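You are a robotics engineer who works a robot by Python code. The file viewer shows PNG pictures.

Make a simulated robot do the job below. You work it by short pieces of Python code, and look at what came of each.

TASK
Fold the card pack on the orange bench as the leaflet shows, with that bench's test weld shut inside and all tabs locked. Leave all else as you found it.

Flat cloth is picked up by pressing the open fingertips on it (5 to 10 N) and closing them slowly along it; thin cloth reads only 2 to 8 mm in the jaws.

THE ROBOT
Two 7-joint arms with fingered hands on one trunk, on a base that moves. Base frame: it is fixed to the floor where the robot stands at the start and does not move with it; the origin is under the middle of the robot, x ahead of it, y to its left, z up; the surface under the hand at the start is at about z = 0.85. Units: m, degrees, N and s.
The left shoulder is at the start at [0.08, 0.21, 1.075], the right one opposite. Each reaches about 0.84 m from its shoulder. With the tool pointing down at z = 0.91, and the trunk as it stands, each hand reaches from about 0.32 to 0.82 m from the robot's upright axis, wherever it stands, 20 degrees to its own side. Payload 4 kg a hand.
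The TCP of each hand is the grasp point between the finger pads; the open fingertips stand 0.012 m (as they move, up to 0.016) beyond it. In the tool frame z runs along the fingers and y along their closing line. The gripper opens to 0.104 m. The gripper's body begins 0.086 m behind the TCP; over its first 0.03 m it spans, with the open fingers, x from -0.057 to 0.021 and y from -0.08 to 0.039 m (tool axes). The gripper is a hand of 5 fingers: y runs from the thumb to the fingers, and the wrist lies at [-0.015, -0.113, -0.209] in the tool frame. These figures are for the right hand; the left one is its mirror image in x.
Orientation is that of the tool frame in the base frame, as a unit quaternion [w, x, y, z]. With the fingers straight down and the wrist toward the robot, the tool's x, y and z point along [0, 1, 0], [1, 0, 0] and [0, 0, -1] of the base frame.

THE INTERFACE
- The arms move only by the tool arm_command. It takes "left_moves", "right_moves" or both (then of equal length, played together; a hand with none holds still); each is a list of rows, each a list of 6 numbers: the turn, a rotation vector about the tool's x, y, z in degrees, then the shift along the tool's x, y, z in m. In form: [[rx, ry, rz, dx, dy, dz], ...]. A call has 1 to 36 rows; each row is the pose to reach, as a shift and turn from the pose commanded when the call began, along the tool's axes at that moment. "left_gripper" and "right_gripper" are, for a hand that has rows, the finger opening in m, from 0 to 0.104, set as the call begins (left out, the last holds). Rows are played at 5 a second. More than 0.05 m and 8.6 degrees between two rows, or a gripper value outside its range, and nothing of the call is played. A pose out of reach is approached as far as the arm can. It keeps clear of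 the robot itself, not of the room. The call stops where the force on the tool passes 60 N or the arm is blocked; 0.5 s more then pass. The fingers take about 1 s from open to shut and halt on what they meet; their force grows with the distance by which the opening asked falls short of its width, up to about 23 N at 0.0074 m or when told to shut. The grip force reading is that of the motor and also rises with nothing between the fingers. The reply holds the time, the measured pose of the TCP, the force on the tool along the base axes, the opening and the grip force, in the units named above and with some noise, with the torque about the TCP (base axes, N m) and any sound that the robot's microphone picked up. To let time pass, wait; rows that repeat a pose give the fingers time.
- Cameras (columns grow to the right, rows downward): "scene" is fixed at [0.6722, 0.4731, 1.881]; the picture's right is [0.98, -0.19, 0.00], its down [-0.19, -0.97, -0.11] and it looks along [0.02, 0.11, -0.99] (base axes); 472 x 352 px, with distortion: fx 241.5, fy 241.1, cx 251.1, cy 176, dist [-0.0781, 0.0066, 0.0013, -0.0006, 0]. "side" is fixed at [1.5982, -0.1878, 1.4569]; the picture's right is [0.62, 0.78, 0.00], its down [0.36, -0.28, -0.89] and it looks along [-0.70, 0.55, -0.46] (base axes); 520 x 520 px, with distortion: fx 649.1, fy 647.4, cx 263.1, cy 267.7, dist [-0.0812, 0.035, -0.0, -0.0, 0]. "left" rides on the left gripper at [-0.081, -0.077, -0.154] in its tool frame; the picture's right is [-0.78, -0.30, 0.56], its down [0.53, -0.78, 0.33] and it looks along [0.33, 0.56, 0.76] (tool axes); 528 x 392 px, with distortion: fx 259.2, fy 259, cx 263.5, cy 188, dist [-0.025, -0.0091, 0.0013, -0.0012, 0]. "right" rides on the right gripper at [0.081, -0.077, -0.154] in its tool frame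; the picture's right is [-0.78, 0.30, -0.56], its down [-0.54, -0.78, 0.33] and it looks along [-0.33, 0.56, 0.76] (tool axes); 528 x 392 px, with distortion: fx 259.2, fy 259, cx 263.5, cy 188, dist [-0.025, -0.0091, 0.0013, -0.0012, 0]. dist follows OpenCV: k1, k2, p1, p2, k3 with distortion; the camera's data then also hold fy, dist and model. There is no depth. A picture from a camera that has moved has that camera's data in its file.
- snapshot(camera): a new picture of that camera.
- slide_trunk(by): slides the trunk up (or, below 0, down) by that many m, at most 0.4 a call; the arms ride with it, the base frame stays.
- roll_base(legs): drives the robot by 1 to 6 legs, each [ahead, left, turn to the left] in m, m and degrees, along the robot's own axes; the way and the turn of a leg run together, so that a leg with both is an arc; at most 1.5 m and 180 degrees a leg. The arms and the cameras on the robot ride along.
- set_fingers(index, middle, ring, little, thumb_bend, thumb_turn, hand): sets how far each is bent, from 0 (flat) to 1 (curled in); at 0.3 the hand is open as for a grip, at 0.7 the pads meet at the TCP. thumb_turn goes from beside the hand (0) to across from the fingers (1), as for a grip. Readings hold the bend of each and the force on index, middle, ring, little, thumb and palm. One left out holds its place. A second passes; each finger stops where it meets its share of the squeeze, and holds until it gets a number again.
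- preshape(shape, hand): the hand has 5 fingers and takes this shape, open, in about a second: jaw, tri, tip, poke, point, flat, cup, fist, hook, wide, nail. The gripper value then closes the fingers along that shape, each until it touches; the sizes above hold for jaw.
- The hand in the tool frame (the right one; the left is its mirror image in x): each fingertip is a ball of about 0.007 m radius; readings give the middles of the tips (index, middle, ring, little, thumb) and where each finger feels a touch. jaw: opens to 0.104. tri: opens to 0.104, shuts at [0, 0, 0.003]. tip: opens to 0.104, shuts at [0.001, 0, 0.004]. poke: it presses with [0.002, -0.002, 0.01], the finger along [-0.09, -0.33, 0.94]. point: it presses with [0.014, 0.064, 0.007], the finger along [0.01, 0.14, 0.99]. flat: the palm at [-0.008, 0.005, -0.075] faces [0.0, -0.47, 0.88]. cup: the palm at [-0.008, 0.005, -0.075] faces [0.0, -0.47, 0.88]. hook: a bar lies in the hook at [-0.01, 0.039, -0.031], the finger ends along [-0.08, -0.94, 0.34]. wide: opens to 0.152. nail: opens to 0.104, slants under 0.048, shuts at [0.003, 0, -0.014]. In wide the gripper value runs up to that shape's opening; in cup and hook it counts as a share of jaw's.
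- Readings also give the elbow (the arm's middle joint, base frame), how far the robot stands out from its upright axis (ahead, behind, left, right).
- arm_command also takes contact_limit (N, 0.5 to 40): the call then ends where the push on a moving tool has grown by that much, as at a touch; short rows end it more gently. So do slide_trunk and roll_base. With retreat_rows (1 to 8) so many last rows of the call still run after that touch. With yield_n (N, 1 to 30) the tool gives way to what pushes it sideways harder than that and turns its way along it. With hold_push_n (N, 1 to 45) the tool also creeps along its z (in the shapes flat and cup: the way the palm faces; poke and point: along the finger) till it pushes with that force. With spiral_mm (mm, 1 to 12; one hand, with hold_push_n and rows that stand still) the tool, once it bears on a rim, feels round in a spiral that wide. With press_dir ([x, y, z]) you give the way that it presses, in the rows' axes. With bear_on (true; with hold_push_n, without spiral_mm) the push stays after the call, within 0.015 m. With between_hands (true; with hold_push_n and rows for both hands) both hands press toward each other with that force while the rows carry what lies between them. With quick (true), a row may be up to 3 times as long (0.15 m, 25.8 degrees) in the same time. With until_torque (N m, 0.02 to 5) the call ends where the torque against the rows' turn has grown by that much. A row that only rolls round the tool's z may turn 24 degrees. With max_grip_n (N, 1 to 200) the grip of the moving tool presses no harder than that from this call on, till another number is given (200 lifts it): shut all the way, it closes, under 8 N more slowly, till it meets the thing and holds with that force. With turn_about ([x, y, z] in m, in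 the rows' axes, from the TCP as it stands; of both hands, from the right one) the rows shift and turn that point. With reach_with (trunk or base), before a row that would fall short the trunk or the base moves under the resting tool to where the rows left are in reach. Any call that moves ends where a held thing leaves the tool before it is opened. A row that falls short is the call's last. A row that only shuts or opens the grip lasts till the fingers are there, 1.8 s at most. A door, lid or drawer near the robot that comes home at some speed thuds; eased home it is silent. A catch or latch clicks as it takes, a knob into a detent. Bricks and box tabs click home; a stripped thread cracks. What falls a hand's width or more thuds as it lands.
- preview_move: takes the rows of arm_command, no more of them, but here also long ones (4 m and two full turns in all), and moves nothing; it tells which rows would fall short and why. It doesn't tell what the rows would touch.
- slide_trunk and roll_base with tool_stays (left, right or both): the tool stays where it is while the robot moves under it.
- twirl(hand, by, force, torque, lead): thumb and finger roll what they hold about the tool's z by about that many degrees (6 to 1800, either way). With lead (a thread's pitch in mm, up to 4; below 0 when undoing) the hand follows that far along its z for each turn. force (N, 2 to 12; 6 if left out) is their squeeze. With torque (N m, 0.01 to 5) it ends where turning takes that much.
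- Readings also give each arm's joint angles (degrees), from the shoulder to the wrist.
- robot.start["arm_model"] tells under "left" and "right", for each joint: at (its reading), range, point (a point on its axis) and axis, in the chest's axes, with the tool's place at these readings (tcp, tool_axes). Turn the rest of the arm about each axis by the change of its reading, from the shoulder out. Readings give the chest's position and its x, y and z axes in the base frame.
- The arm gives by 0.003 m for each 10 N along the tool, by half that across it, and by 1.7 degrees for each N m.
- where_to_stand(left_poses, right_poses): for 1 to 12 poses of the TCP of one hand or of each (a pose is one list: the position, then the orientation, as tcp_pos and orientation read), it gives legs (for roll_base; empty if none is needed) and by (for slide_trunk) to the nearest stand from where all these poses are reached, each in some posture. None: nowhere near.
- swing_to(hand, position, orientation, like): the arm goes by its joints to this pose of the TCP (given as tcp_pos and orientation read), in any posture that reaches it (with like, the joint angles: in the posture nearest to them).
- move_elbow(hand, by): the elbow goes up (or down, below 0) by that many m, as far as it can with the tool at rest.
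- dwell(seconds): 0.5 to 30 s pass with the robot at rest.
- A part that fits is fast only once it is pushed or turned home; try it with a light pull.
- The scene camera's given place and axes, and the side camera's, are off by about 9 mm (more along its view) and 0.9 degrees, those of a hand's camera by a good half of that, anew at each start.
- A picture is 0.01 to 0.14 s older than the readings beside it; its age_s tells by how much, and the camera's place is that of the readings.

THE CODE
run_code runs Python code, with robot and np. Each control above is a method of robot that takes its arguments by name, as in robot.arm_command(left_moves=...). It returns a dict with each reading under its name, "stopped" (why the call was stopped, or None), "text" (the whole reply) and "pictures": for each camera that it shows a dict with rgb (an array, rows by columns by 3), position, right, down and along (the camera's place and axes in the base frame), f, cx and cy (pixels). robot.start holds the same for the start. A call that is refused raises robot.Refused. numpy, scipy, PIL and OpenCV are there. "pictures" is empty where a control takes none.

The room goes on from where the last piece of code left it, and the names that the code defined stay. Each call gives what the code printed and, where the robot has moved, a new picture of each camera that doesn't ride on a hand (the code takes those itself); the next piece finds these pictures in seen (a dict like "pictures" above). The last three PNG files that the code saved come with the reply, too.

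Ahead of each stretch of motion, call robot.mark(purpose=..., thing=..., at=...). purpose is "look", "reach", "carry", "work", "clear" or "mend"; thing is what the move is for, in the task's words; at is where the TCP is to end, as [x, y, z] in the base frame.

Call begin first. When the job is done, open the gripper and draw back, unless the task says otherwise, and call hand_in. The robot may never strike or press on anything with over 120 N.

Request:
begin()

```text
The code runs in /workdir/runs/start0.
time: 0.0
left_tcp_pos: [0.3332, 0.5094, 0.9523]
left_orientation: [0.001, 0.707, 0.707, -0.001]
left_ft_force: [0.3, -0.4, 0.9]
left_torque: [0.01, 0.02, 0.0]
left_grip_width: 0.1037
left_grasp_force: 0.0
left_shape: jaw
left_bend: [0.3, 0.3, 0.3, 0.3, 0.3, 0.97]
left_finger forces: [0.0, 0.0, 0.0, 0.0, 0.1, 0.0]
left_fingertips: [[-0.0059, 0.0579, 0.0026], [0.0113, 0.0586, 0.0041], [0.0278, 0.0604, 0.0001], [0.0429, 0.0569, -0.0191], [0.0002, -0.0588, 0.0014]]
left_joint angles: [84.8, 57.4, -23.7, 100.4, 63.3, -115.3, -19.1]
left_elbow: [0.0945, 0.4544, 0.8965]
right_tcp_pos: [0.5459, 0.0399, 0.9228]
right_orientation: [0.001, 0.707, 0.707, -0.001]
right_ft_force: [0.1, 1.0, 0.2]
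right_torque: [-0.01, 0.03, 0.01]
right_grip_width: 0.1039
right_grasp_force: 0.0
right_shape: jaw
right_bend: [0.3, 0.3, 0.3, 0.3, 0.3, 0.97]
right_finger forces: [0.0, 0.1, 0.0, 0.0, 0.0, 0.0]
right_fingertips: [[0.0056, 0.058, 0.0029], [-0.0107, 0.0586, 0.0038], [-0.0278, 0.0588, 0.0004], [-0.0428, 0.057, -0.0196], [-0.0001, -0.0586, 0.002]]
right_joint angles: [-15.3, 60.5, -28.5, 82.8, 3.4, -108.6, 39.1]
right_elbow: [0.325, -0.1523, 0.9145]
trunk travel left (down, up): [-0.45, 0.39]
robot x, y, heading: [-0.0021, 0.0021, 0.2]
stands out: [0.62, 0.27, 0.572, 0.287]
chest position: [0.0023, 0.0021, 1.0748]
chest axes: [[1.0, 0.0, -0.0022], [0.0, 1.0, -0.0017], [0.0022, 0.0017, 1.0]]
at 0 s; pictures: scene, side
```

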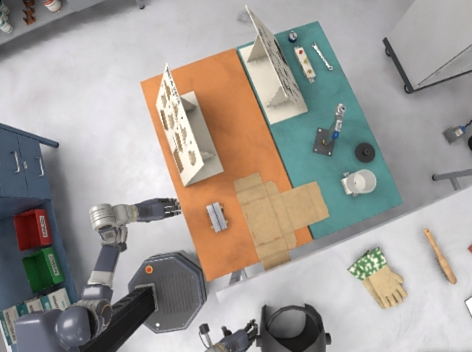

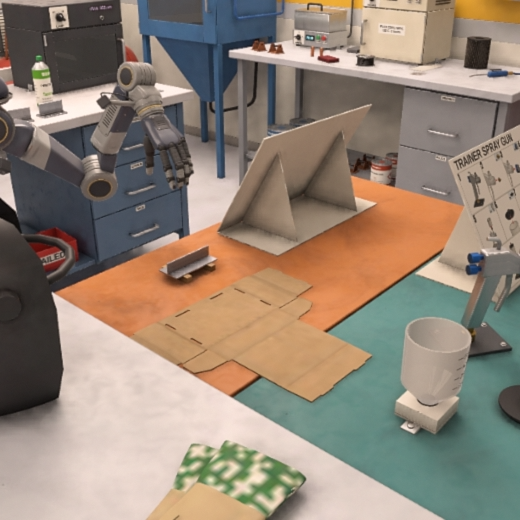

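```python
from PIL import Image
import cv2, os
print(os.getcwd())
print(robot.start.keys())
print(robot.start['arm_model'])
def save(p, name, s=2, crop=None):
    im = Image.fromarray(p['rgb'])
    if crop: im = im.crop(crop)
    im = im.resize((int(im.width*s), int(im.height*s)), Image.LANCZOS)
    im.save(name)
P={}
for c in ['scene','side','left','right']:
    r = robot.snapshot(camera=c)
    P[c]=r['pictures'][c]
    print({k:v for k,v in P[c].items() if k!='rgb'})
save(P['scene'],'a.png',3)
save(P['left'],'b.png',2)
save(P['right'],'c.png',2)
```

```text
/workdir/runs/start0
dict_keys(['stopped', 'text', 'time', 'left_tcp_pos', 'left_orientation', 'left_ft_force', 'left_torque', 'left_grip_width', 'left_grasp_force', 'left_shape', 'left_bend', 'left_finger forces', 'left_fingertips', 'left_joint angles', 'left_elbow', 'right_tcp_pos', 'right_orientation', 'right_ft_force', 'right_torque', 'right_grip_width', 'right_grasp_force', 'right_shape', 'right_bend', 'right_finger forces', 'right_fingertips', 'right_joint angles', 'right_elbow', 'trunk travel left (down, up)', 'robot x, y, heading', 'stands out', 'chest position', 'chest axes', 'pictures', 'arm_model'])
{'left': {'at': [84.78, 57.42, -23.68, 100.42, 63.33, -115.33, -19.11], 'range': [[-107.0, 107.0], [-66.0, 124.0], [-147.0, 147.0], [2.0, 147.0], [-164.0, 164.0], [-115.0, 115.0], [-172.0, 172.0]], 'point': [[0.0775, 0.2081, 0.0706], [0.0776, 0.2082, 0.0006], [0.0846, 0.2838, -0.0477], [0.0921, 0.4511, -0.1759], [0.1295, 0.4612, -0.0858], [0.2155, 0.5211, 0.0892], [0.2578, 0.5213, 0.0334]], 'axis': [[-0.0022, -0.0017, 1.0], [0.9958, -0.091, 0.0021], [-0.0779, -0.84, 0.537], [0.8931, -0.2981, -0.3369], [-0.4217, -0.2939, -0.8578], [0.2609, -0.9453, 0.1957], [-0.6045, -0.0019, 0.7966]], 'slides': [False, False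, False, False, False, False, False], 'tcp': [0.3296, 0.5066, -0.1197], 'tool_axes': [[-0.0001, 1.0, 0.0024], [1.0, 0.0001, 0.0034], [0.0034, 0.0024, -1.0]]}, 'right': {'at': [-15.27, 60.52, -28.5, 82.83, 3.38, -108.59, 39.14], 'range': [[-107.0, 107.0], [-66.0, 124.0], [-147.0, 147.0], [2.0, 147.0], [-164.0, 164.0], [-115.0, 115.0], [-172.0, 172.0]], 'point': [[0.0775, -0.2119, 0.0699], [0.0776, -0.2118, -0.0001], [0.1533, -0.1911, -0.0442], [0.3241, -0.1542, -0.1624], [0.3458, -0.1, -0.0836], [0.4259, 0.0218, 0.0591], [0.4682, 0.0219, 0.0033]], 'axis': [[0.0022, 0.0017, -1.0], [0.2633, -0.9647, -0.001], [0.8409, 0.23, -0.4898], [0.457, -0.7866, 0.4152], [0.3925, 0.5972, 0.6995], [0.5033, -0.776, 0.3801], [0.6045, 0.0019, -0.7966]], 'slides': [False, False, False, False, False, False, False], 'tcp': [0.5401, 0.0373, -0.1497], 'tool_axes': [[-0.0006, 1.0, 0.0019], [1.0, 0.0006, 0.0034], [0.0034, 0.0019, -1.0]]}}
{'position': array([0.6722, 0.4731, 1.881 ]), 'right': array([ 0.9809, -0.1946,  0.    ]), 'down': array([-0.1933, -0.9745, -0.1137]), 'along': array([ 0.0221,  0.1115, -0.9935]), 'f': 241.5, 'cx': 251.1, 'cy': 176.0, 'fy': 241.1, 'dist': array([-0.0781,  0.0066,  0.0013, -0.0006,  0.    ]), 'model': 'radial', 'age_s': 0.054}
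{'position': array([ 1.5982, -0.1878,  1.4569]), 'right': array([0.6221, 0.7829, 0.    ]), 'down': array([ 0.3564, -0.2832, -0.8904]), 'along': array([-0.6971,  0.5539, -0.4553]), 'f': 649.1, 'cx': 263.1, 'cy': 267.7, 'fy': 647.4, 'dist': array([-0.0812,  0.035 , -0.    , -0.    ,  0.    ]), 'model': 'radial', 'age_s': 0.048}
{'position': array([0.2569, 0.4287, 1.1075]), 'right': array([-0.2965, -0.7757, -0.5571]), 'down': array([-0.7767,  0.5353, -0.332 ]), 'along': array([ 0.5557,  0.3343, -0.7612]), 'f': 259.2, 'cx': 263.5, 'cy': 188.0, 'fy': 259.0, 'dist': array([-0.025 , -0.0091,  0.0013, -0.0012,  0.    ]), 'model': 'radial', 'age_s': 0.019}
{'position': array([0.468 , 0.1213, 1.0762]), 'right': array([ 0.2965, -0.7749,  0.5583]), 'down': array([-0.7771, -0.5356, -0.3307]), 'along': array([ 0.5553, -0.3357, -0.761 ]), 'f': 259.2, 'cx': 263.5, 'cy': 188.0, 'fy': 259.0, 'dist': array([-0.025 , -0.0091,  0.0013, -0.0012,  0.    ]), 'model': 'radial', 'age_s': 0.013}
at 0 s; pictures: a.png, b.png, c.png
```

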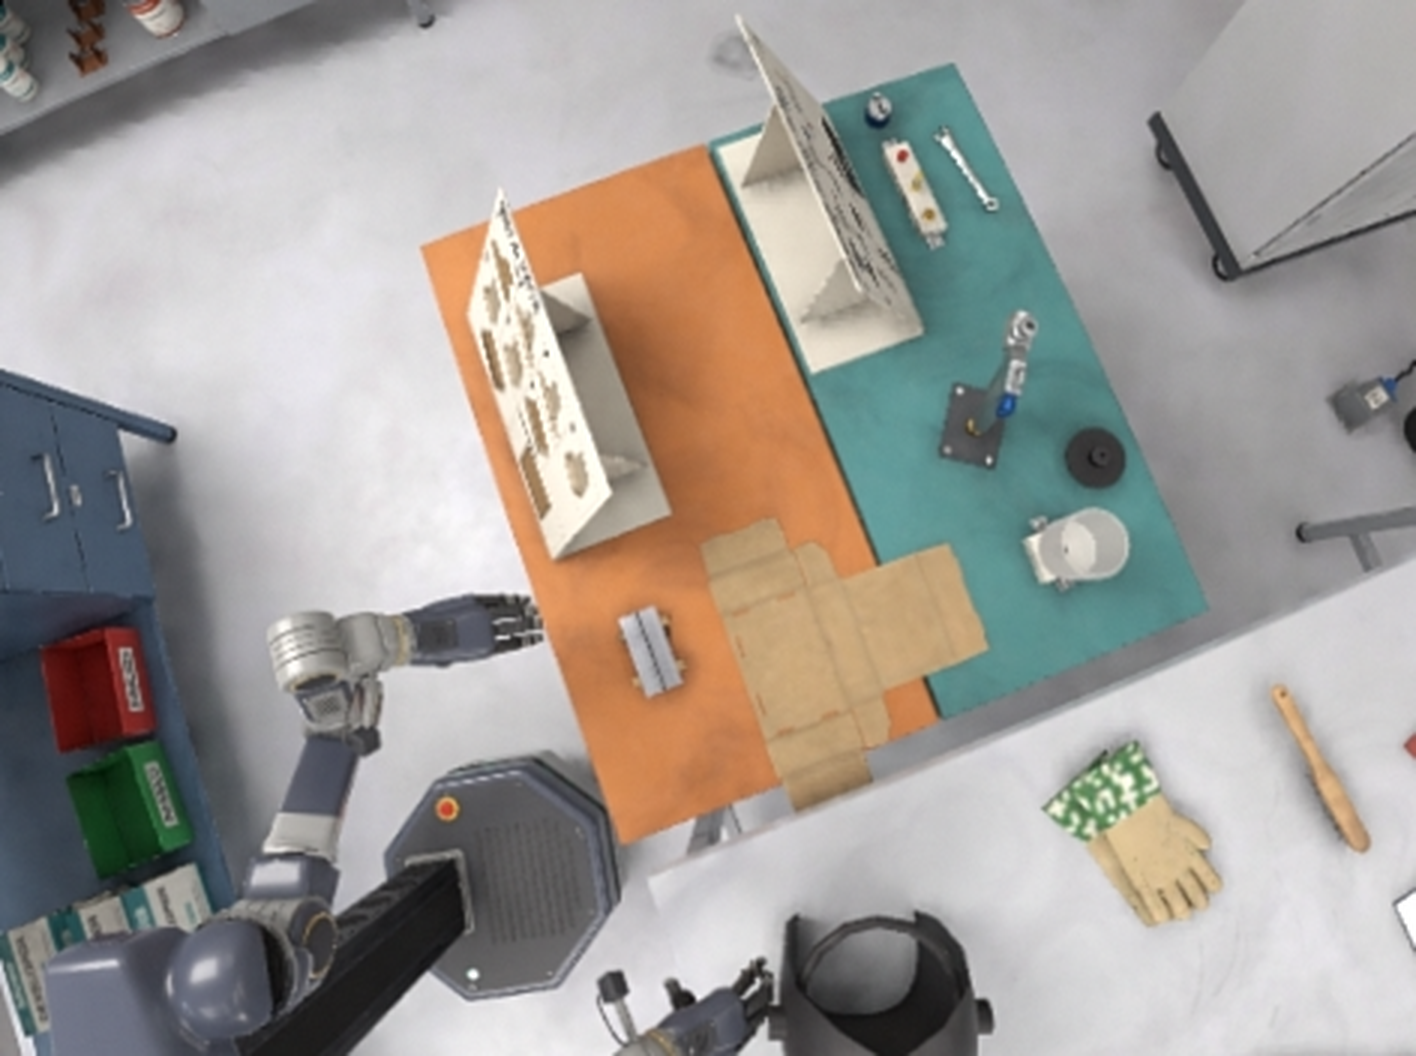

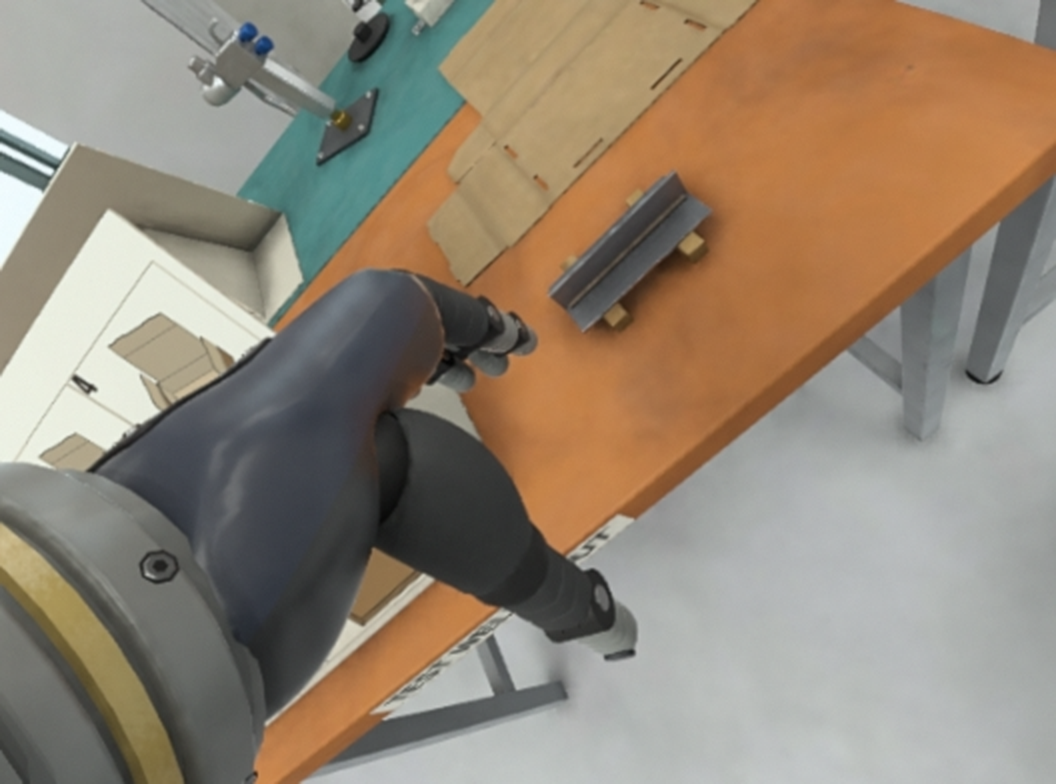

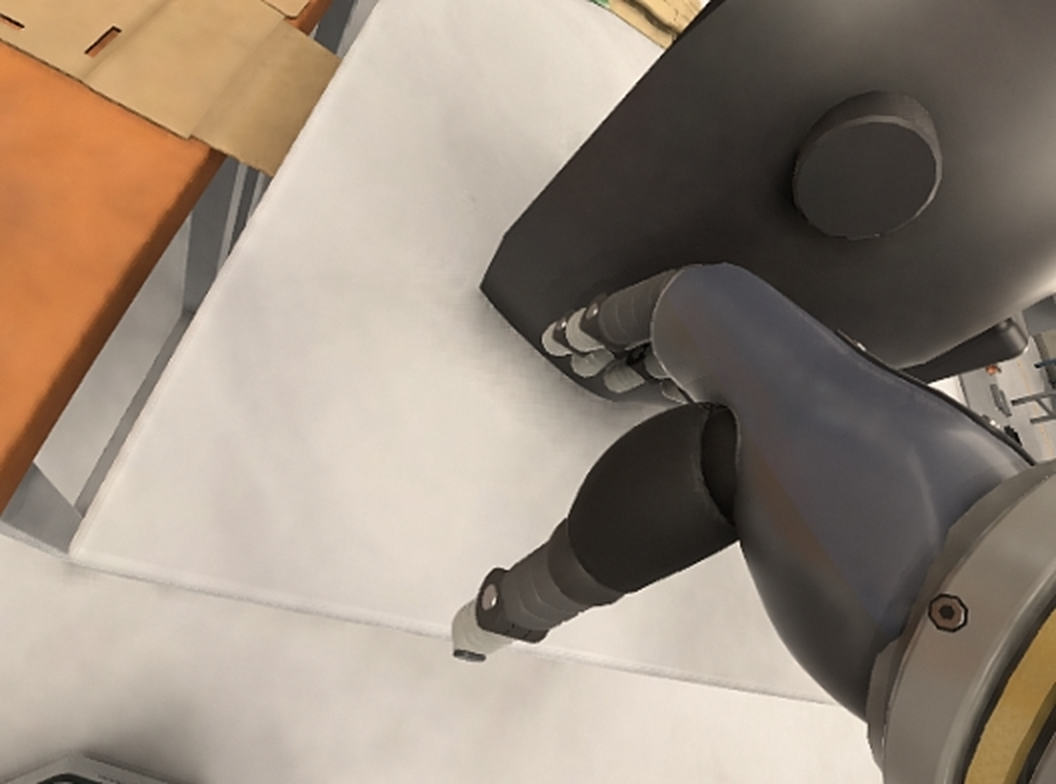

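```python
from scipy.spatial.transform import Rotation as Rot
def ray(p,u,v):
    K=np.array([[p['f'],0,p['cx']],[0,p['fy'],p['cy']],[0,0,1.]])
    x=cv2.undistortPoints(np.array([[[u,v]]],float),K,np.array(p['dist'],float))[0,0]
    d=p['right']*x[0]+p['down']*x[1]+p['along']
    return np.array(p['position']), d/np.linalg.norm(d)
def onz(p,u,v,z):
    o,d=ray(p,u,v); return o+d*(z-o[2])/d[2]
def proj(p,X):
    X=np.atleast_2d(X)-p['position']
    c=np.stack([X@p['right'],X@p['down'],X@p['along']],1)
    K=np.array([[p['f'],0,p['cx']],[0,p['fy'],p['cy']],[0,0,1.]])
    uv,_=cv2.projectPoints(c,np.zeros(3),np.zeros(3),K,np.array(p['dist'],float))
    return uv[:,0]
def tri(obs):
    A=np.zeros((3,3));b=np.zeros(3);rs=[]
    for p,u,v in obs:
        o,d=ray(p,u,v);M=np.eye(3)-np.outer(d,d);A+=M;b+=M@o;rs.append((o,d))
    X=np.linalg.solve(A,b)
    return X,[np.linalg.norm(np.cross(X-o,d)) for o,d in rs]
from PIL import ImageDraw
def zoom(p,name,crop,s=4,grid=10,pts=None):
    im=Image.fromarray(p['rgb']).crop(crop)
    im=im.resize((int(im.width*s),int(im.height*s)),Image.BICUBIC)
    d=ImageDraw.Draw(im)
    if grid:
        for u in range((crop[0]//grid+1)*grid,crop[2],grid):
            x=(u-crop[0]+.5)*s; d.line([(x,0),(x,8)],fill=(255,0,0)); d.text((x+2,8),str(u),fill=(255,0,0))
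        for v in range((crop[1]//grid+1)*grid,crop[3],grid):
            y=(v-crop[1]+.5)*s; d.line([(0,y),(8,y)],fill=(255,0,0)); d.text((10,y-4),str(v),fill=(255,0,0))
    if pts is not None:
        for u,v in pts:
            x=(u-crop[0]+.5)*s;y=(v-crop[1]+.5)*s
            d.ellipse([x-2,y-2,x+2,y+2],outline=(0,0,255))
    im.save(name)
def avg(c,n=6):
    ps=[robot.snapshot(camera=c)['pictures'][c] for i in range(n)]
    p=dict(ps[-1]); p['rgb']=np.mean([q['rgb'].astype(float) for q in ps],0).round().astype(np.uint8); return p
S0=avg('scene');D0=avg('side');L0=avg('left');R0=avg('right')
zoom(S0,'a.png',(190,160,340,290),8)
zoom(D0,'b.png',(120,230,390,420),5)
zoom(S0,'c.png',(140,50,240,200),8)
```

```text
at 0 s; pictures: a.png, b.png, c.png
```

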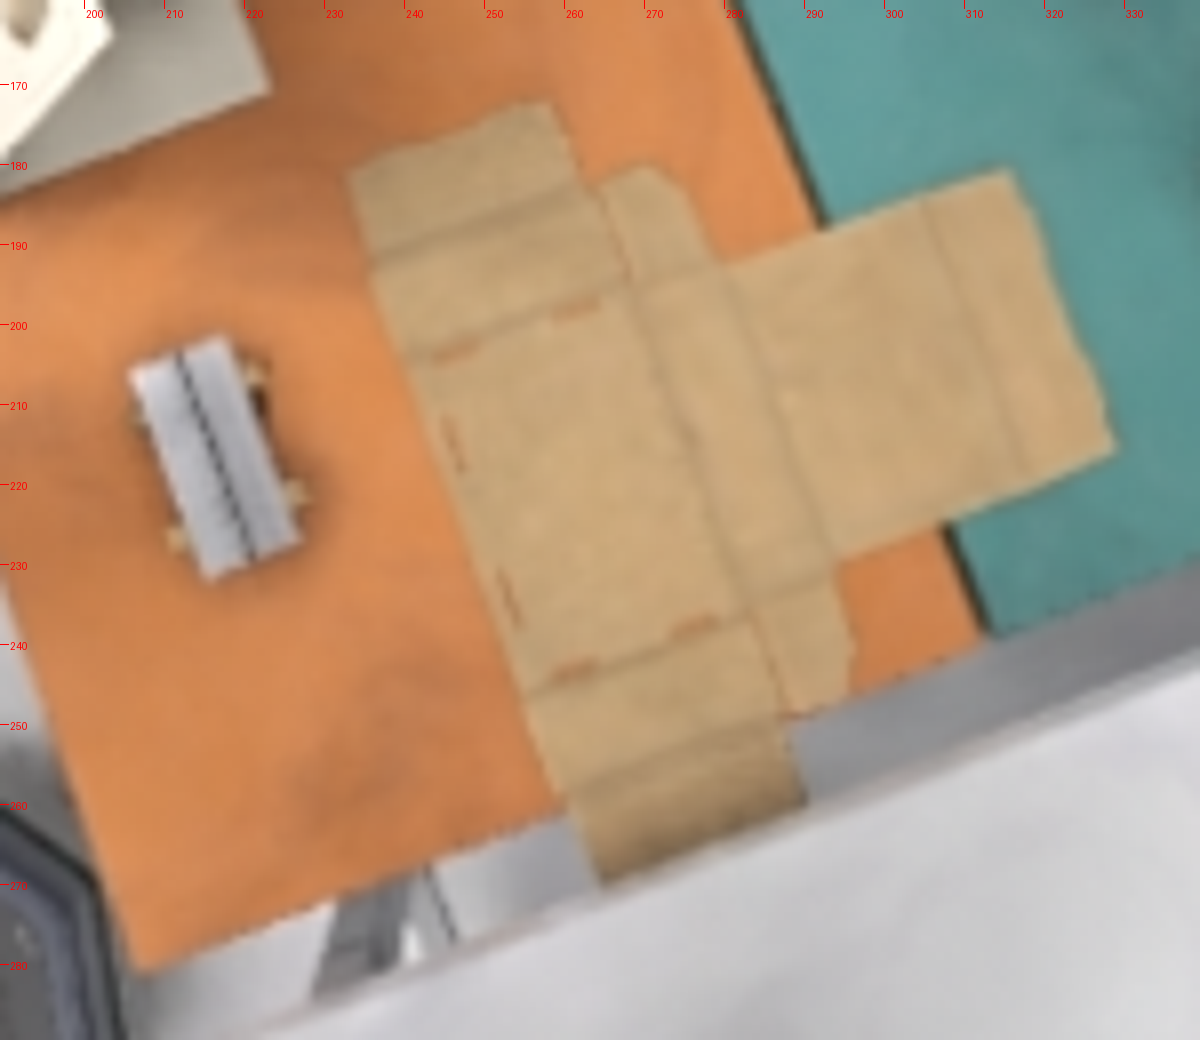

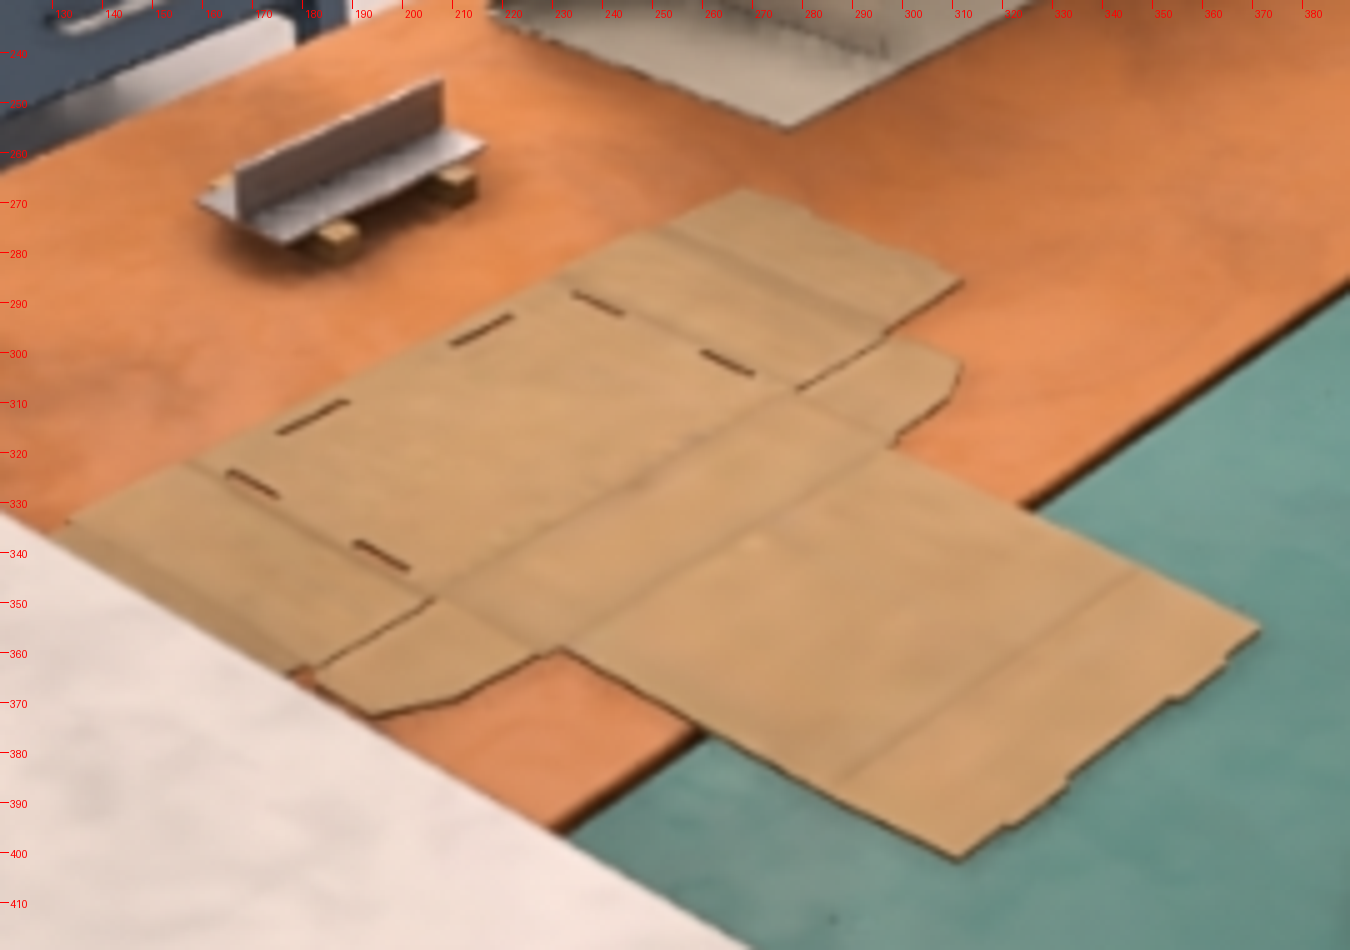

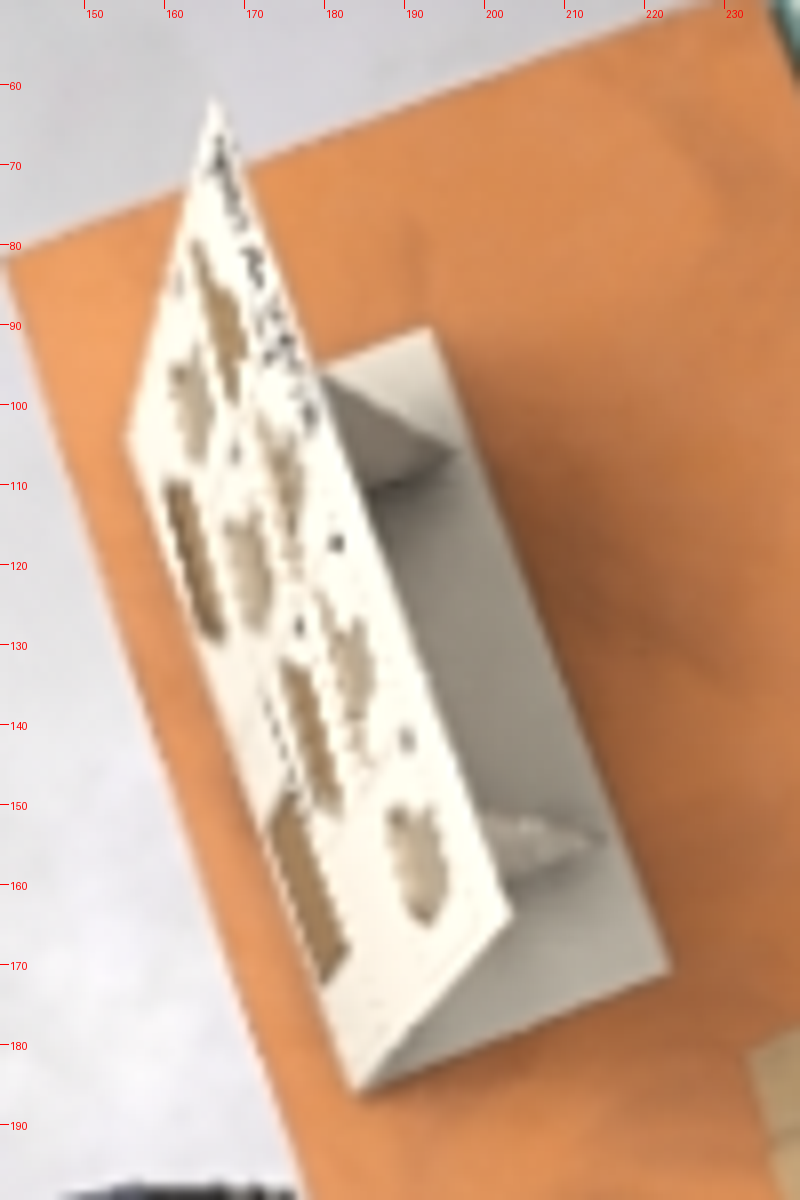

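```python
sc=lambda x,y:(S0,190+x/8-.5,160+y/8-.5)
sd=lambda x,y:(D0,120+x/5-.5,230+y/5-.5)
np.set_printoptions(precision=4,suppress=True)
pairs={'lidL':((1010,170),(1262,628)),'lidR':((1117,452),(958,858)),'flapLn':((347,172),(742,188)),'flapLf':((550,100),(964,282)),
'jR':((835,558),(560,647)),'jL':((727,265),(890,447)),'standbase':((272,92),(790,128)),
'slotL1':((456,352),(597,303)),'slotL2':((576,311),(727,363)),'slotR1':((574,670),(253,484)),'slotR2':((694,627),(381,555)),'slotF1':((455,445),(483,330)),'slotF2':((511,598),(313,416)),
'weld_far_L':((226,335),(487,145)),'weld_far_R':((302,540),(285,243)),'weld_near_R':((210,580),(195,202)),'webL':((178,352),(441,80)),'webR':((254,560),(236,168))}
for k,(a,b) in pairs.items():
    X,e=tri([sc(*a),sd(*b)]);print(k,X,np.round(e,4))
zoom(L0,'a.png',(200,0,400,180),6)
zoom(R0,'b.png',(0,0,200,120),6)
zoom(D0,'c.png',(200,90,400,270),6)
```

```text
lidL [0.9839 0.5248 0.8124] [0.012 0.012]
lidR [1.0082 0.3608 0.8106] [0.0125 0.0125]
flapLn [0.6177 0.5934 0.8168] [0.0088 0.0088]
flapLf [0.7373 0.6124 0.8142] [0.0104 0.0104]
jR [0.8394 0.334  0.8108] [0.0093 0.0093]
jL [0.8152 0.5034 0.814 ] [0.0107 0.0107]
standbase [0.5856 0.646  0.8174] [0.0095 0.0095]
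slotL1 [0.6579 0.4847 0.815 ] [0.0092 0.0092]
slotL2 [0.7279 0.4949 0.8146] [0.0105 0.0105]
slotR1 [0.6871 0.3041 0.814 ] [0.0093 0.0093]
slotR2 [0.7561 0.3144 0.8139] [0.0102 0.0102]
slotF1 [0.6476 0.4354 0.8155] [0.0093 0.0093]
slotF2 [0.6607 0.3479 0.8145] [0.0084 0.0084]
weld_far_L [0.5368 0.5168 0.8306] [0.0079 0.0079]
weld_far_R [0.5567 0.4012 0.829 ] [0.008 0.008]
weld_near_R [0.5042 0.3896 0.8308] [0.0076 0.0076]
webL [0.5128 0.5112 0.8549] [0.0068 0.0068]
webR [0.5321 0.3964 0.8555] [0.0063 0.0063]
at 0 s; pictures: a.png, b.png, c.png
```

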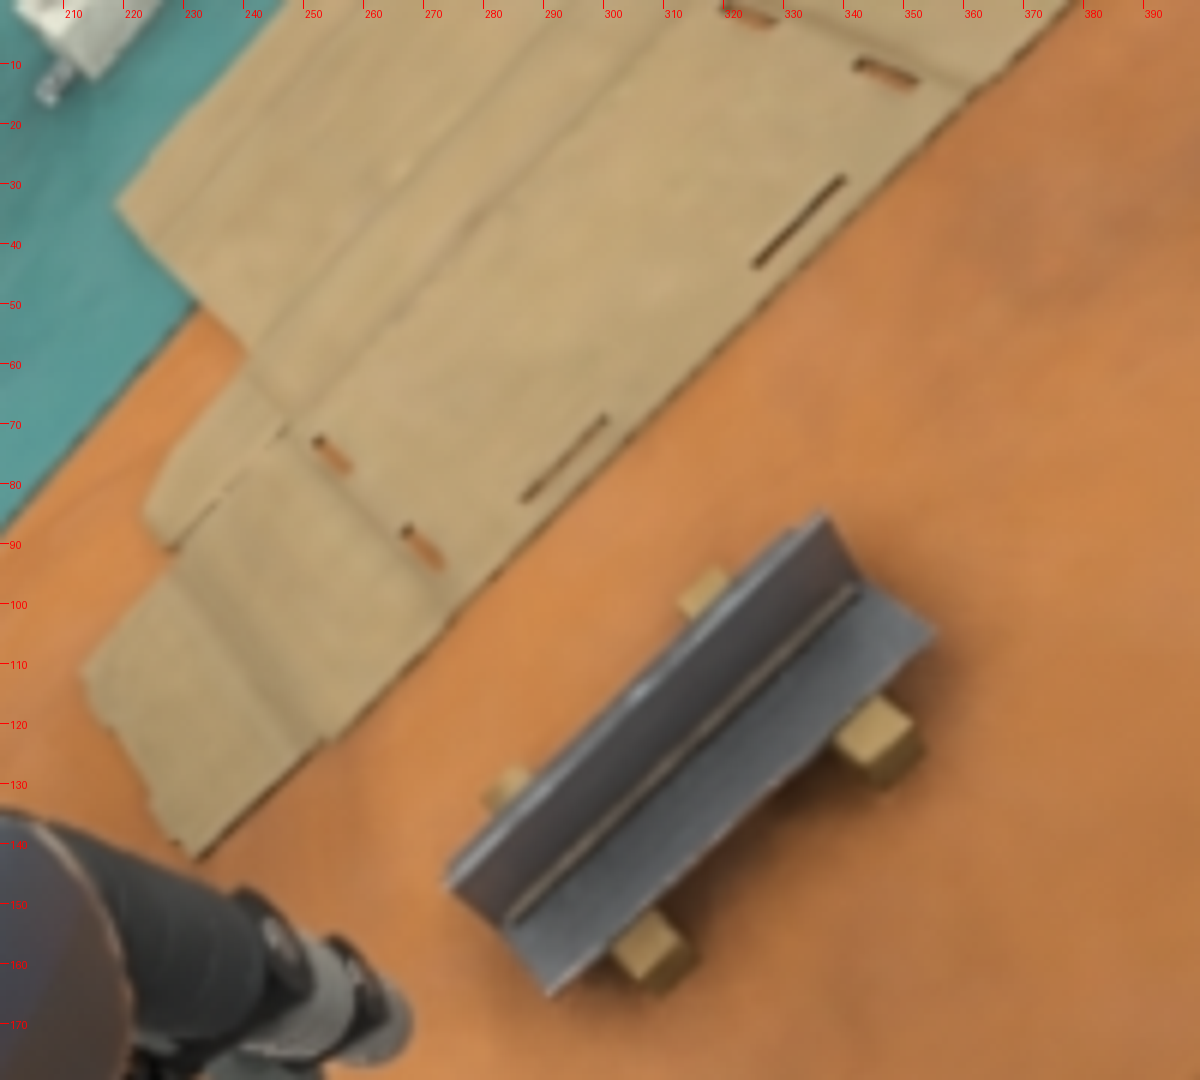

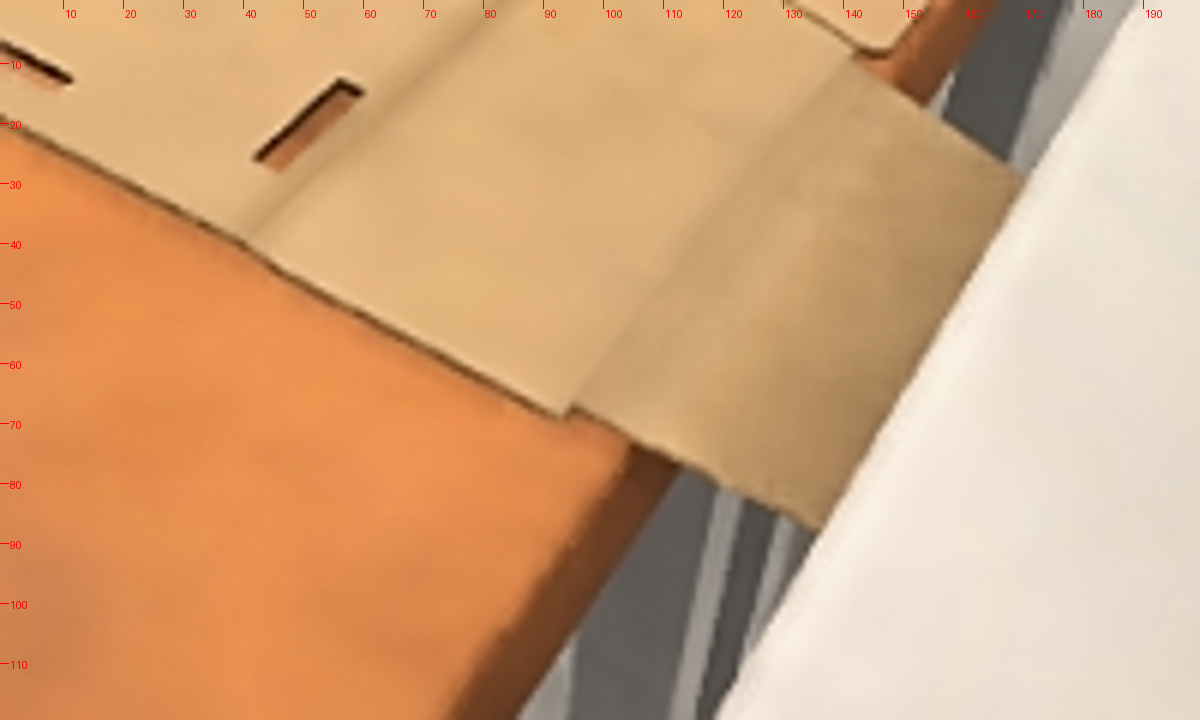

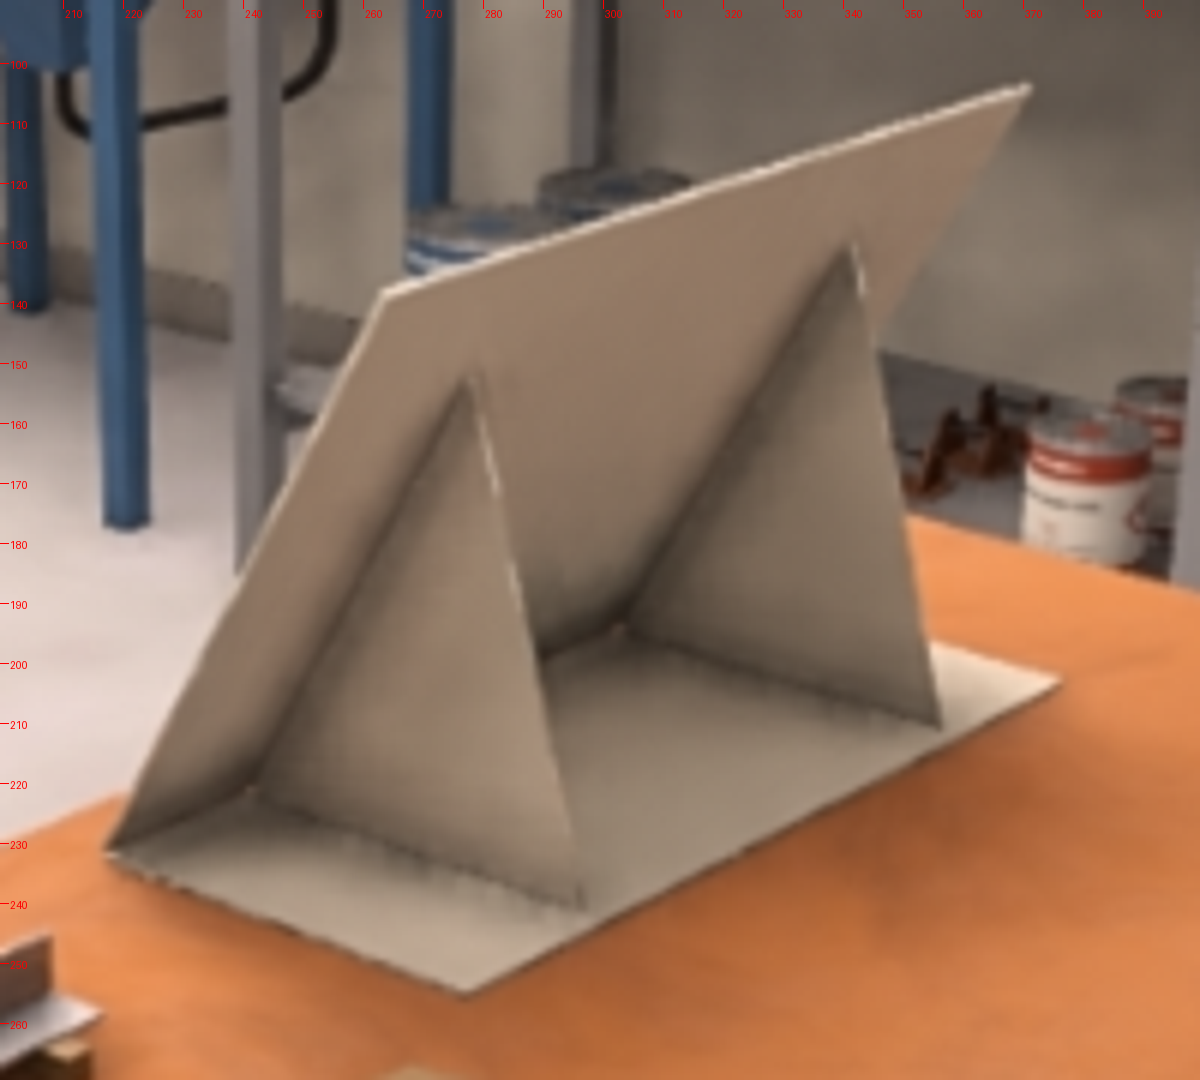

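```python
sc2=lambda x,y:(S0,140+x/8-.5,50+y/8-.5)
sd2=lambda x,y:(D0,200+x/6-.5,90+y/6-.5)
for k,(a,b) in {'topR':((513,915),(385,292)),'topL':((214,97),(1030,87)),'botR':((355,1093),(105,853)),'baseRb':((672,970),(465,994)),'baseLb':((431,325),(1062,680))}.items():
    X,e=tri([sc2(*a),sd2(*b)]);print(k,X,np.round(e,4))
print('botL',onz(*sc2(125,435),0.815))
s3=lambda x,y:(S0,x/3-.5,y/3-.5)
for k,a,z in [('orange FL',(421,246),.812),('orange FR',(623,845),.812),('orange BL',(707,143),.812),('orange BR',(938,716),.812),('teal BR',(1210,607),.812),('white corner',(650,877),.85),('white edge',(1410,567),.85),
 ('cab1',(240,900),0.05),('cab2',(175,437),0.0),('cab3',(150,597),0.1),('base',(620,900),.2),('base',(386,860),.2),('base',(530,760),.2),('helmet',(790,915),1.05),('cup',(1085,545),.95),('cupbase',(1025,540),.83),('gunplate',(940,458),.815),('stand2',(812,372),.815)]:
    print(k,onz(*s3(*a),z))
sl=lambda x,y:(L0,200+x/6-.5,y/6-.5)
for k,(a,b,c) in {'flapLn':((347,172),(742,188),(195,860)),'flapLf':((550,100),(964,282),(80,672)),'lidL':((1010,170),(1262,628),(114,203)),'slotL1':((456,352),(597,303),(423,547)),'slotL2':((576,311),(727,363),(332,455)),'slotR1':((574,670),(253,484),(886,74)),'slotF1':((455,445),(483,330),(565,459)),'slotF2':((511,598),(313,416),(799,222)),'webL':((178,352),(441,80),(445,877)),'webR':((254,560),(236,168),(822,512))}.items():
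    print(k,tri([sc(*a),sd(*b),sl(*c)]),tri([sd(*b),sl(*c)])[0],tri([sc(*a),sl(*c)])[0])
```

```text
topR [0.5455 0.6407 1.079 ] [0.0074 0.0074]
topL [0.4745 1.0438 1.0803] [0.0095 0.0095]
botR [0.4   0.612 0.821] [0.0078 0.0078]
baseRb [0.5851 0.6463 0.8171] [0.0085 0.0085]
baseLb [0.5153 1.0487 0.8229] [0.0086 0.0086]
botL [0.3204 1.0159 0.815 ]
orange FL [0.26   1.1479 0.812 ]
orange FR [0.4215 0.1819 0.812 ]
orange BL [0.7433 1.2295 0.812 ]
orange BR [0.9046 0.2727 0.812 ]
teal BR [1.3507 0.343  0.812 ]
white corner [0.4591 0.1424 0.85  ]
white edge [1.6676 0.3383 0.85  ]
cab1 [-0.758  0.002  0.05 ]
cab2 [-0.828   1.2586  0.    ]
cab3 [-0.8596  0.8068  0.1   ]
base [ 0.2484 -0.104   0.2   ]
base [-0.2698  0.0767  0.2   ]
base [0.1027 0.2413 0.2   ]
helmet [0.6453 0.1357 1.05  ]
cup [1.1142 0.4734 0.95  ]
cupbase [1.0835 0.4984 0.83  ]
gunplate [0.991  0.6451 0.815 ]
stand2 [0.8288 0.8136 0.815 ]
flapLn (array([0.6124, 0.5946, 0.8062]), [np.float64(0.007126410365319873), np.float64(0.013515022202038329), np.float64(0.008059971797197255)]) [0.6125 0.5994 0.8052] [0.6108 0.5899 0.7986]
flapLf (array([0.7331, 0.6146, 0.8037]), [np.float64(0.009144886325763324), np.float64(0.014422069358854773), np.float64(0.007484757421188122)]) [0.7342 0.6206 0.8026] [0.7307 0.6093 0.7971]
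lidL (array([0.9817, 0.5272, 0.8033]), [np.float64(0.011500737798267314), np.float64(0.014669517222817554), np.float64(0.006351377863594533)]) [0.9839 0.534  0.8023] [0.9788 0.5215 0.798 ]
slotL1 (array([0.6541, 0.4847, 0.8075]), [np.float64(0.0075543747350546725), np.float64(0.012509491783275836), np.float64(0.006290405771979541)]) [0.6549 0.489  0.8064] [0.652  0.4794 0.8026]
slotL2 (array([0.7242, 0.4956, 0.8063]), [np.float64(0.00927676602466246), np.float64(0.01356940980490177), np.float64(0.006233109337850948)]) [0.7255 0.5009 0.8051] [0.7217 0.4899 0.8013]
slotR1 (array([0.6834, 0.3045, 0.8075]), [np.float64(0.009329004330658214), np.float64(0.010813313086586592), np.float64(0.004423758785729341)]) [0.6818 0.3101 0.8062] [0.6828 0.2987 0.8027]
slotF1 (array([0.6432, 0.4357, 0.8077]), [np.float64(0.008312957647292772), np.float64(0.012263497789266742), np.float64(0.005909072692620442)]) [0.6429 0.4405 0.8066] [0.6417 0.4302 0.8024]
slotF2 (array([0.6569, 0.348 , 0.8079]), [np.float64(0.008022263573827255), np.float64(0.010573630186563193), np.float64(0.004828207784300804)]) [0.6554 0.3529 0.8068] [0.6562 0.3426 0.8028]
webL (array([0.5066, 0.5116, 0.8456]), [np.float64(0.005774534597249157), np.float64(0.011331658128570137), np.float64(0.007362227145792462)]) [0.5052 0.5153 0.8449] [0.5058 0.5075 0.8375]
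webR (array([0.5256, 0.3969, 0.8466]), [np.float64(0.006702057606008297), np.float64(0.01001316023799966), np.float64(0.006559570520524358)]) [0.5216 0.4014 0.8464] [0.5262 0.3918 0.8375]
at 0 s; pictures: none, as the robot has not moved
```

```python
from scipy.spatial.transform import Slerp
from scipy.optimize import minimize
def q2R(q): return Rot.from_quat([q[1],q[2],q[3],q[0]]).as_matrix()
def R2q(R): q=Rot.from_matrix(R).as_quat(); return [q[3],q[0],q[1],q[2]]
def rv(v): return Rot.from_rotvec(np.radians(v)).as_matrix()
def Rz(a): return rv([0,0,a])
def Ry(a): return rv([0,a,0])
def Rx(a): return rv([a,0,0])
RD=np.array([[0,1,0],[1,0,0],[0,0,-1.]]).T
last=robot.start
def pose(h,r=None):
    r=r or last
    return np.array(r[h+'_tcp_pos']),q2R(r[h+'_orientation'])
def camT(h):
    p,R=pose(h,robot.start); c=P[h]
    return R.T@(c['position']-p), R.T@np.stack([c['right'],c['down'],c['along']],1)
CT={h:camT(h) for h in ['left','right']}
print(CT)
def vcam(h,p,R):
    c=dict(P[h]); t,M=CT[h]; M=R@M
    c.update(position=p+R@t,right=M[:,0],down=M[:,1],along=M[:,2]); return c
mask=np.zeros((392,528),np.uint8)
cv2.fillPoly(mask,[np.array([[0,230],[45,232],[135,168],[185,132],[215,136],[270,165],[262,190],[235,195],[275,270],[320,305],[318,332],[270,322],[190,275],[135,355],[130,392],[0,392]])],1)
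dist=cv2.distanceTransform(1-mask,cv2.DIST_L2,5)-cv2.distanceTransform(mask,cv2.DIST_L2,5)
LF=np.array([[0.54,0.641,1.07],[0.47,1.044,1.07],[0.325,1.016,0.81],[0.395,0.612,0.81]])
g=np.array([(1-a)*((1-b)*LF[0]+b*LF[1])+a*((1-b)*LF[3]+b*LF[2]) for a in np.linspace(0,1,5) for b in np.linspace(0,1,6)])
p0,R0_=pose('left')
from scipy.ndimage import map_coordinates
def cost(x,pr=False):
    p=p0+x[:3]*.1;R=rv(x[3:]*30)@R0_
    c=vcam('left',p,R);uv=proj(c,g)
    m=np.minimum.reduce([uv[:,0],527-uv[:,0],uv[:,1],391-uv[:,1],map_coordinates(dist,[uv[:,1],uv[:,0]],order=1,mode='nearest')])
    A=cv2.contourArea(proj(c,LF).astype(np.float32))
    n=np.array([-0.857,-0.147,0.49]); hp=np.array([[0,.07,.01],[0,-.07,.01],[.05,.07,0]])@R.T+p
    cl=((hp-LF[3])@n).min()
    if pr: print(p,x[3:]*30,m.min(),A**.5,cl,c['position'],proj(c,LF))
    return (np.maximum(8-m,0)**2).sum()*.01+0.1*(x[:3]**2).sum()+0.1*(x[3:]**2).sum()-A**.5/40+1000*max(.09-cl,0)**2+1000*max(.93-p[2],0)**2
best=min((minimize(cost,np.array(x0,float),method='Powell') for x0 in [[-1,1,1,0,0,2],[-1,2,1,0,-1,2],[-1,2,1,1,-1,1.5]]),key=lambda r:r.fun)
cost(best.x,True)
```

```text
{'left': (array([-0.0811, -0.0763, -0.155 ]), array([[-0.7741,  0.5362,  0.3365],
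       [-0.2965, -0.7767,  0.5557],
       [ 0.5593,  0.3305,  0.7603]])), 'right': (array([ 0.081 , -0.0779, -0.1536]), array([[-0.7765, -0.5347, -0.3335],
       [ 0.2965, -0.7771,  0.5553],
       [-0.5561,  0.3322,  0.7619]]))}
[0.297  0.6725 1.0581] [  9.8102 -23.1556  65.2894] 6.791772365570068 233.25213634345468 0.17331306095860283 [0.3082 0.5226 1.1756] [[519.9895   7.0105]
 [251.52    82.007 ]
 [276.6138 216.1304]
 [485.6163 327.9596]]
at 0 s; pictures: none, as the robot has not moved
```

```python
def interp(p0,R0,wps,step=0.035,astep=7.0,n=None,ease=True):
    ps=[np.array(p0)]+[np.array(w[0],float) for w in wps]; Rs=[R0]+[w[1] for w in wps]
    L=[max(np.linalg.norm(ps[i+1]-ps[i])/step,np.degrees(Rot.from_matrix(Rs[i].T@Rs[i+1]).magnitude())/astep,1e-6) for i in range(len(wps))]
    T=np.concatenate([[0],np.cumsum(L)])
    if n is None: n=max(1,int(np.ceil(T[-1]))+(1 if ease and T[-1]>2 else 0))
    if ease and n>3:
        w=np.ones(n);w[0]=w[-1]=.5; s=np.cumsum(w)/w.sum()*T[-1]
    else: s=np.arange(1,n+1)/n*T[-1]
    s=np.clip(s,0,T[-1])
    sl=Slerp(T,Rot.from_matrix(np.array(Rs))); ps=np.array(ps)
    return [(np.array([np.interp(t,T,ps[:,k]) for k in range(3)]),sl(t).as_matrix()) for t in s]
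def torows(p0,R0,poses):
    return [[float(v) for v in list(np.degrees(Rot.from_matrix(R0.T@R).as_rotvec()))+list(R0.T@(p-p0))] for p,R in poses]
def show(r,hs=('left','right')):
    print('t',r['time'],'stopped',r['stopped'])
    for h in hs: print(h,np.array(r[h+'_tcp_pos']),'F',r[h+'_ft_force'],'w',r[h+'_grip_width'],'ff',r[h+'_finger forces'],'el',r[h+'_elbow'],'q',r[h+'_joint angles'])
    for l in r['text'].split('\n'):
        if not (l.startswith('left_') or l.startswith('right_') or l.startswith(('time','trunk travel','robot x','stands out','chest '))): print('  >',l)
pl=np.array([0.29,0.67,1.06]);Rl=rv([9.8,-23.2,65.3])@pose('left')[1]
rows=torows(*pose('left'),interp(*pose('left'),[(pl,Rl)]))
print(robot.preview_move(left_moves=rows)['text'])
```

```text
every row is in reach
left fingertips at the last pose, as now bent (base frame): [[0.316, 0.717, 1.082], [0.302, 0.725, 1.08], [0.286, 0.731, 1.083], [0.267, 0.729, 1.098], [0.269, 0.62, 1.036]]
at 0 s; pictures: scene, side
```

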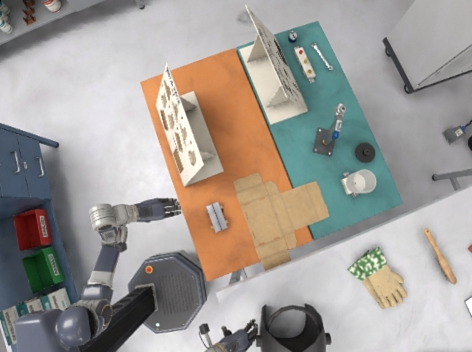

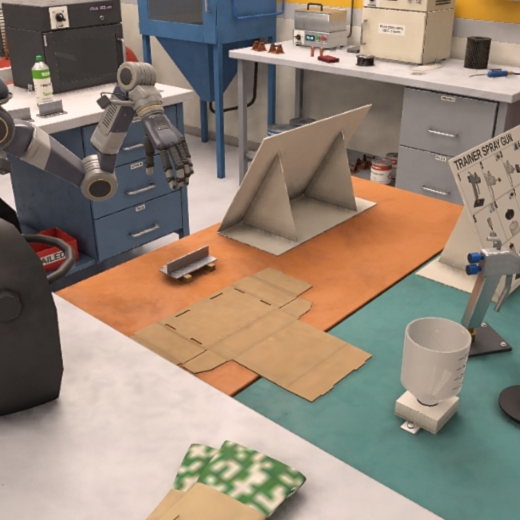

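```python
robot.mark(purpose='look',thing='leaflet',at=pl.tolist())
last=robot.arm_command(left_moves=rows);show(last)
L1=avg('left',8)
save(L1,'a.png',2.5)
def rectify(p,O,U,V,W,H,name=None):
    a,b=np.meshgrid(np.linspace(0,1,W),np.linspace(0,1,H))
    X=O+a.reshape(-1,1)*U+b.reshape(-1,1)*V
    uv=proj(p,X).astype(np.float32)
    im=cv2.remap(p['rgb'],uv[:,0].reshape(H,W),uv[:,1].reshape(H,W),cv2.INTER_CUBIC)
    if name: Image.fromarray(im).save(name)
    return im
U=LF[0]-LF[1];V=LF[2]-LF[1]
_=rectify(L1,LF[1]-.05*U-.05*V,U*1.1,V*1.1,1500,1100,'b.png')
```

```text
t 3.4 stopped None
left [0.2882 0.6707 1.0615] F [-0.6, 0.7, 0.4] w 0.1037 ff [0.0, 0.0, 0.0, 0.1, 0.0, 0.0] el [0.0799, 0.4696, 0.9296] q [88.9, 64.5, -21.6, 102.9, 23.3, -99.1, 18.9]
right [0.5457 0.0401 0.9231] F [-0.4, -0.1, 0.3] w 0.1039 ff [0.0, 0.1, 0.0, 0.0, 0.0, 0.0] el [0.3237, -0.153, 0.9094] q [-15.3, 60.7, -28.5, 82.7, 3.4, -108.7, 39.1]
  > left joints allow a turn about the tool's z of: [130.0, -40.0]
at 3 s; pictures: scene, side, a.png, b.png
```

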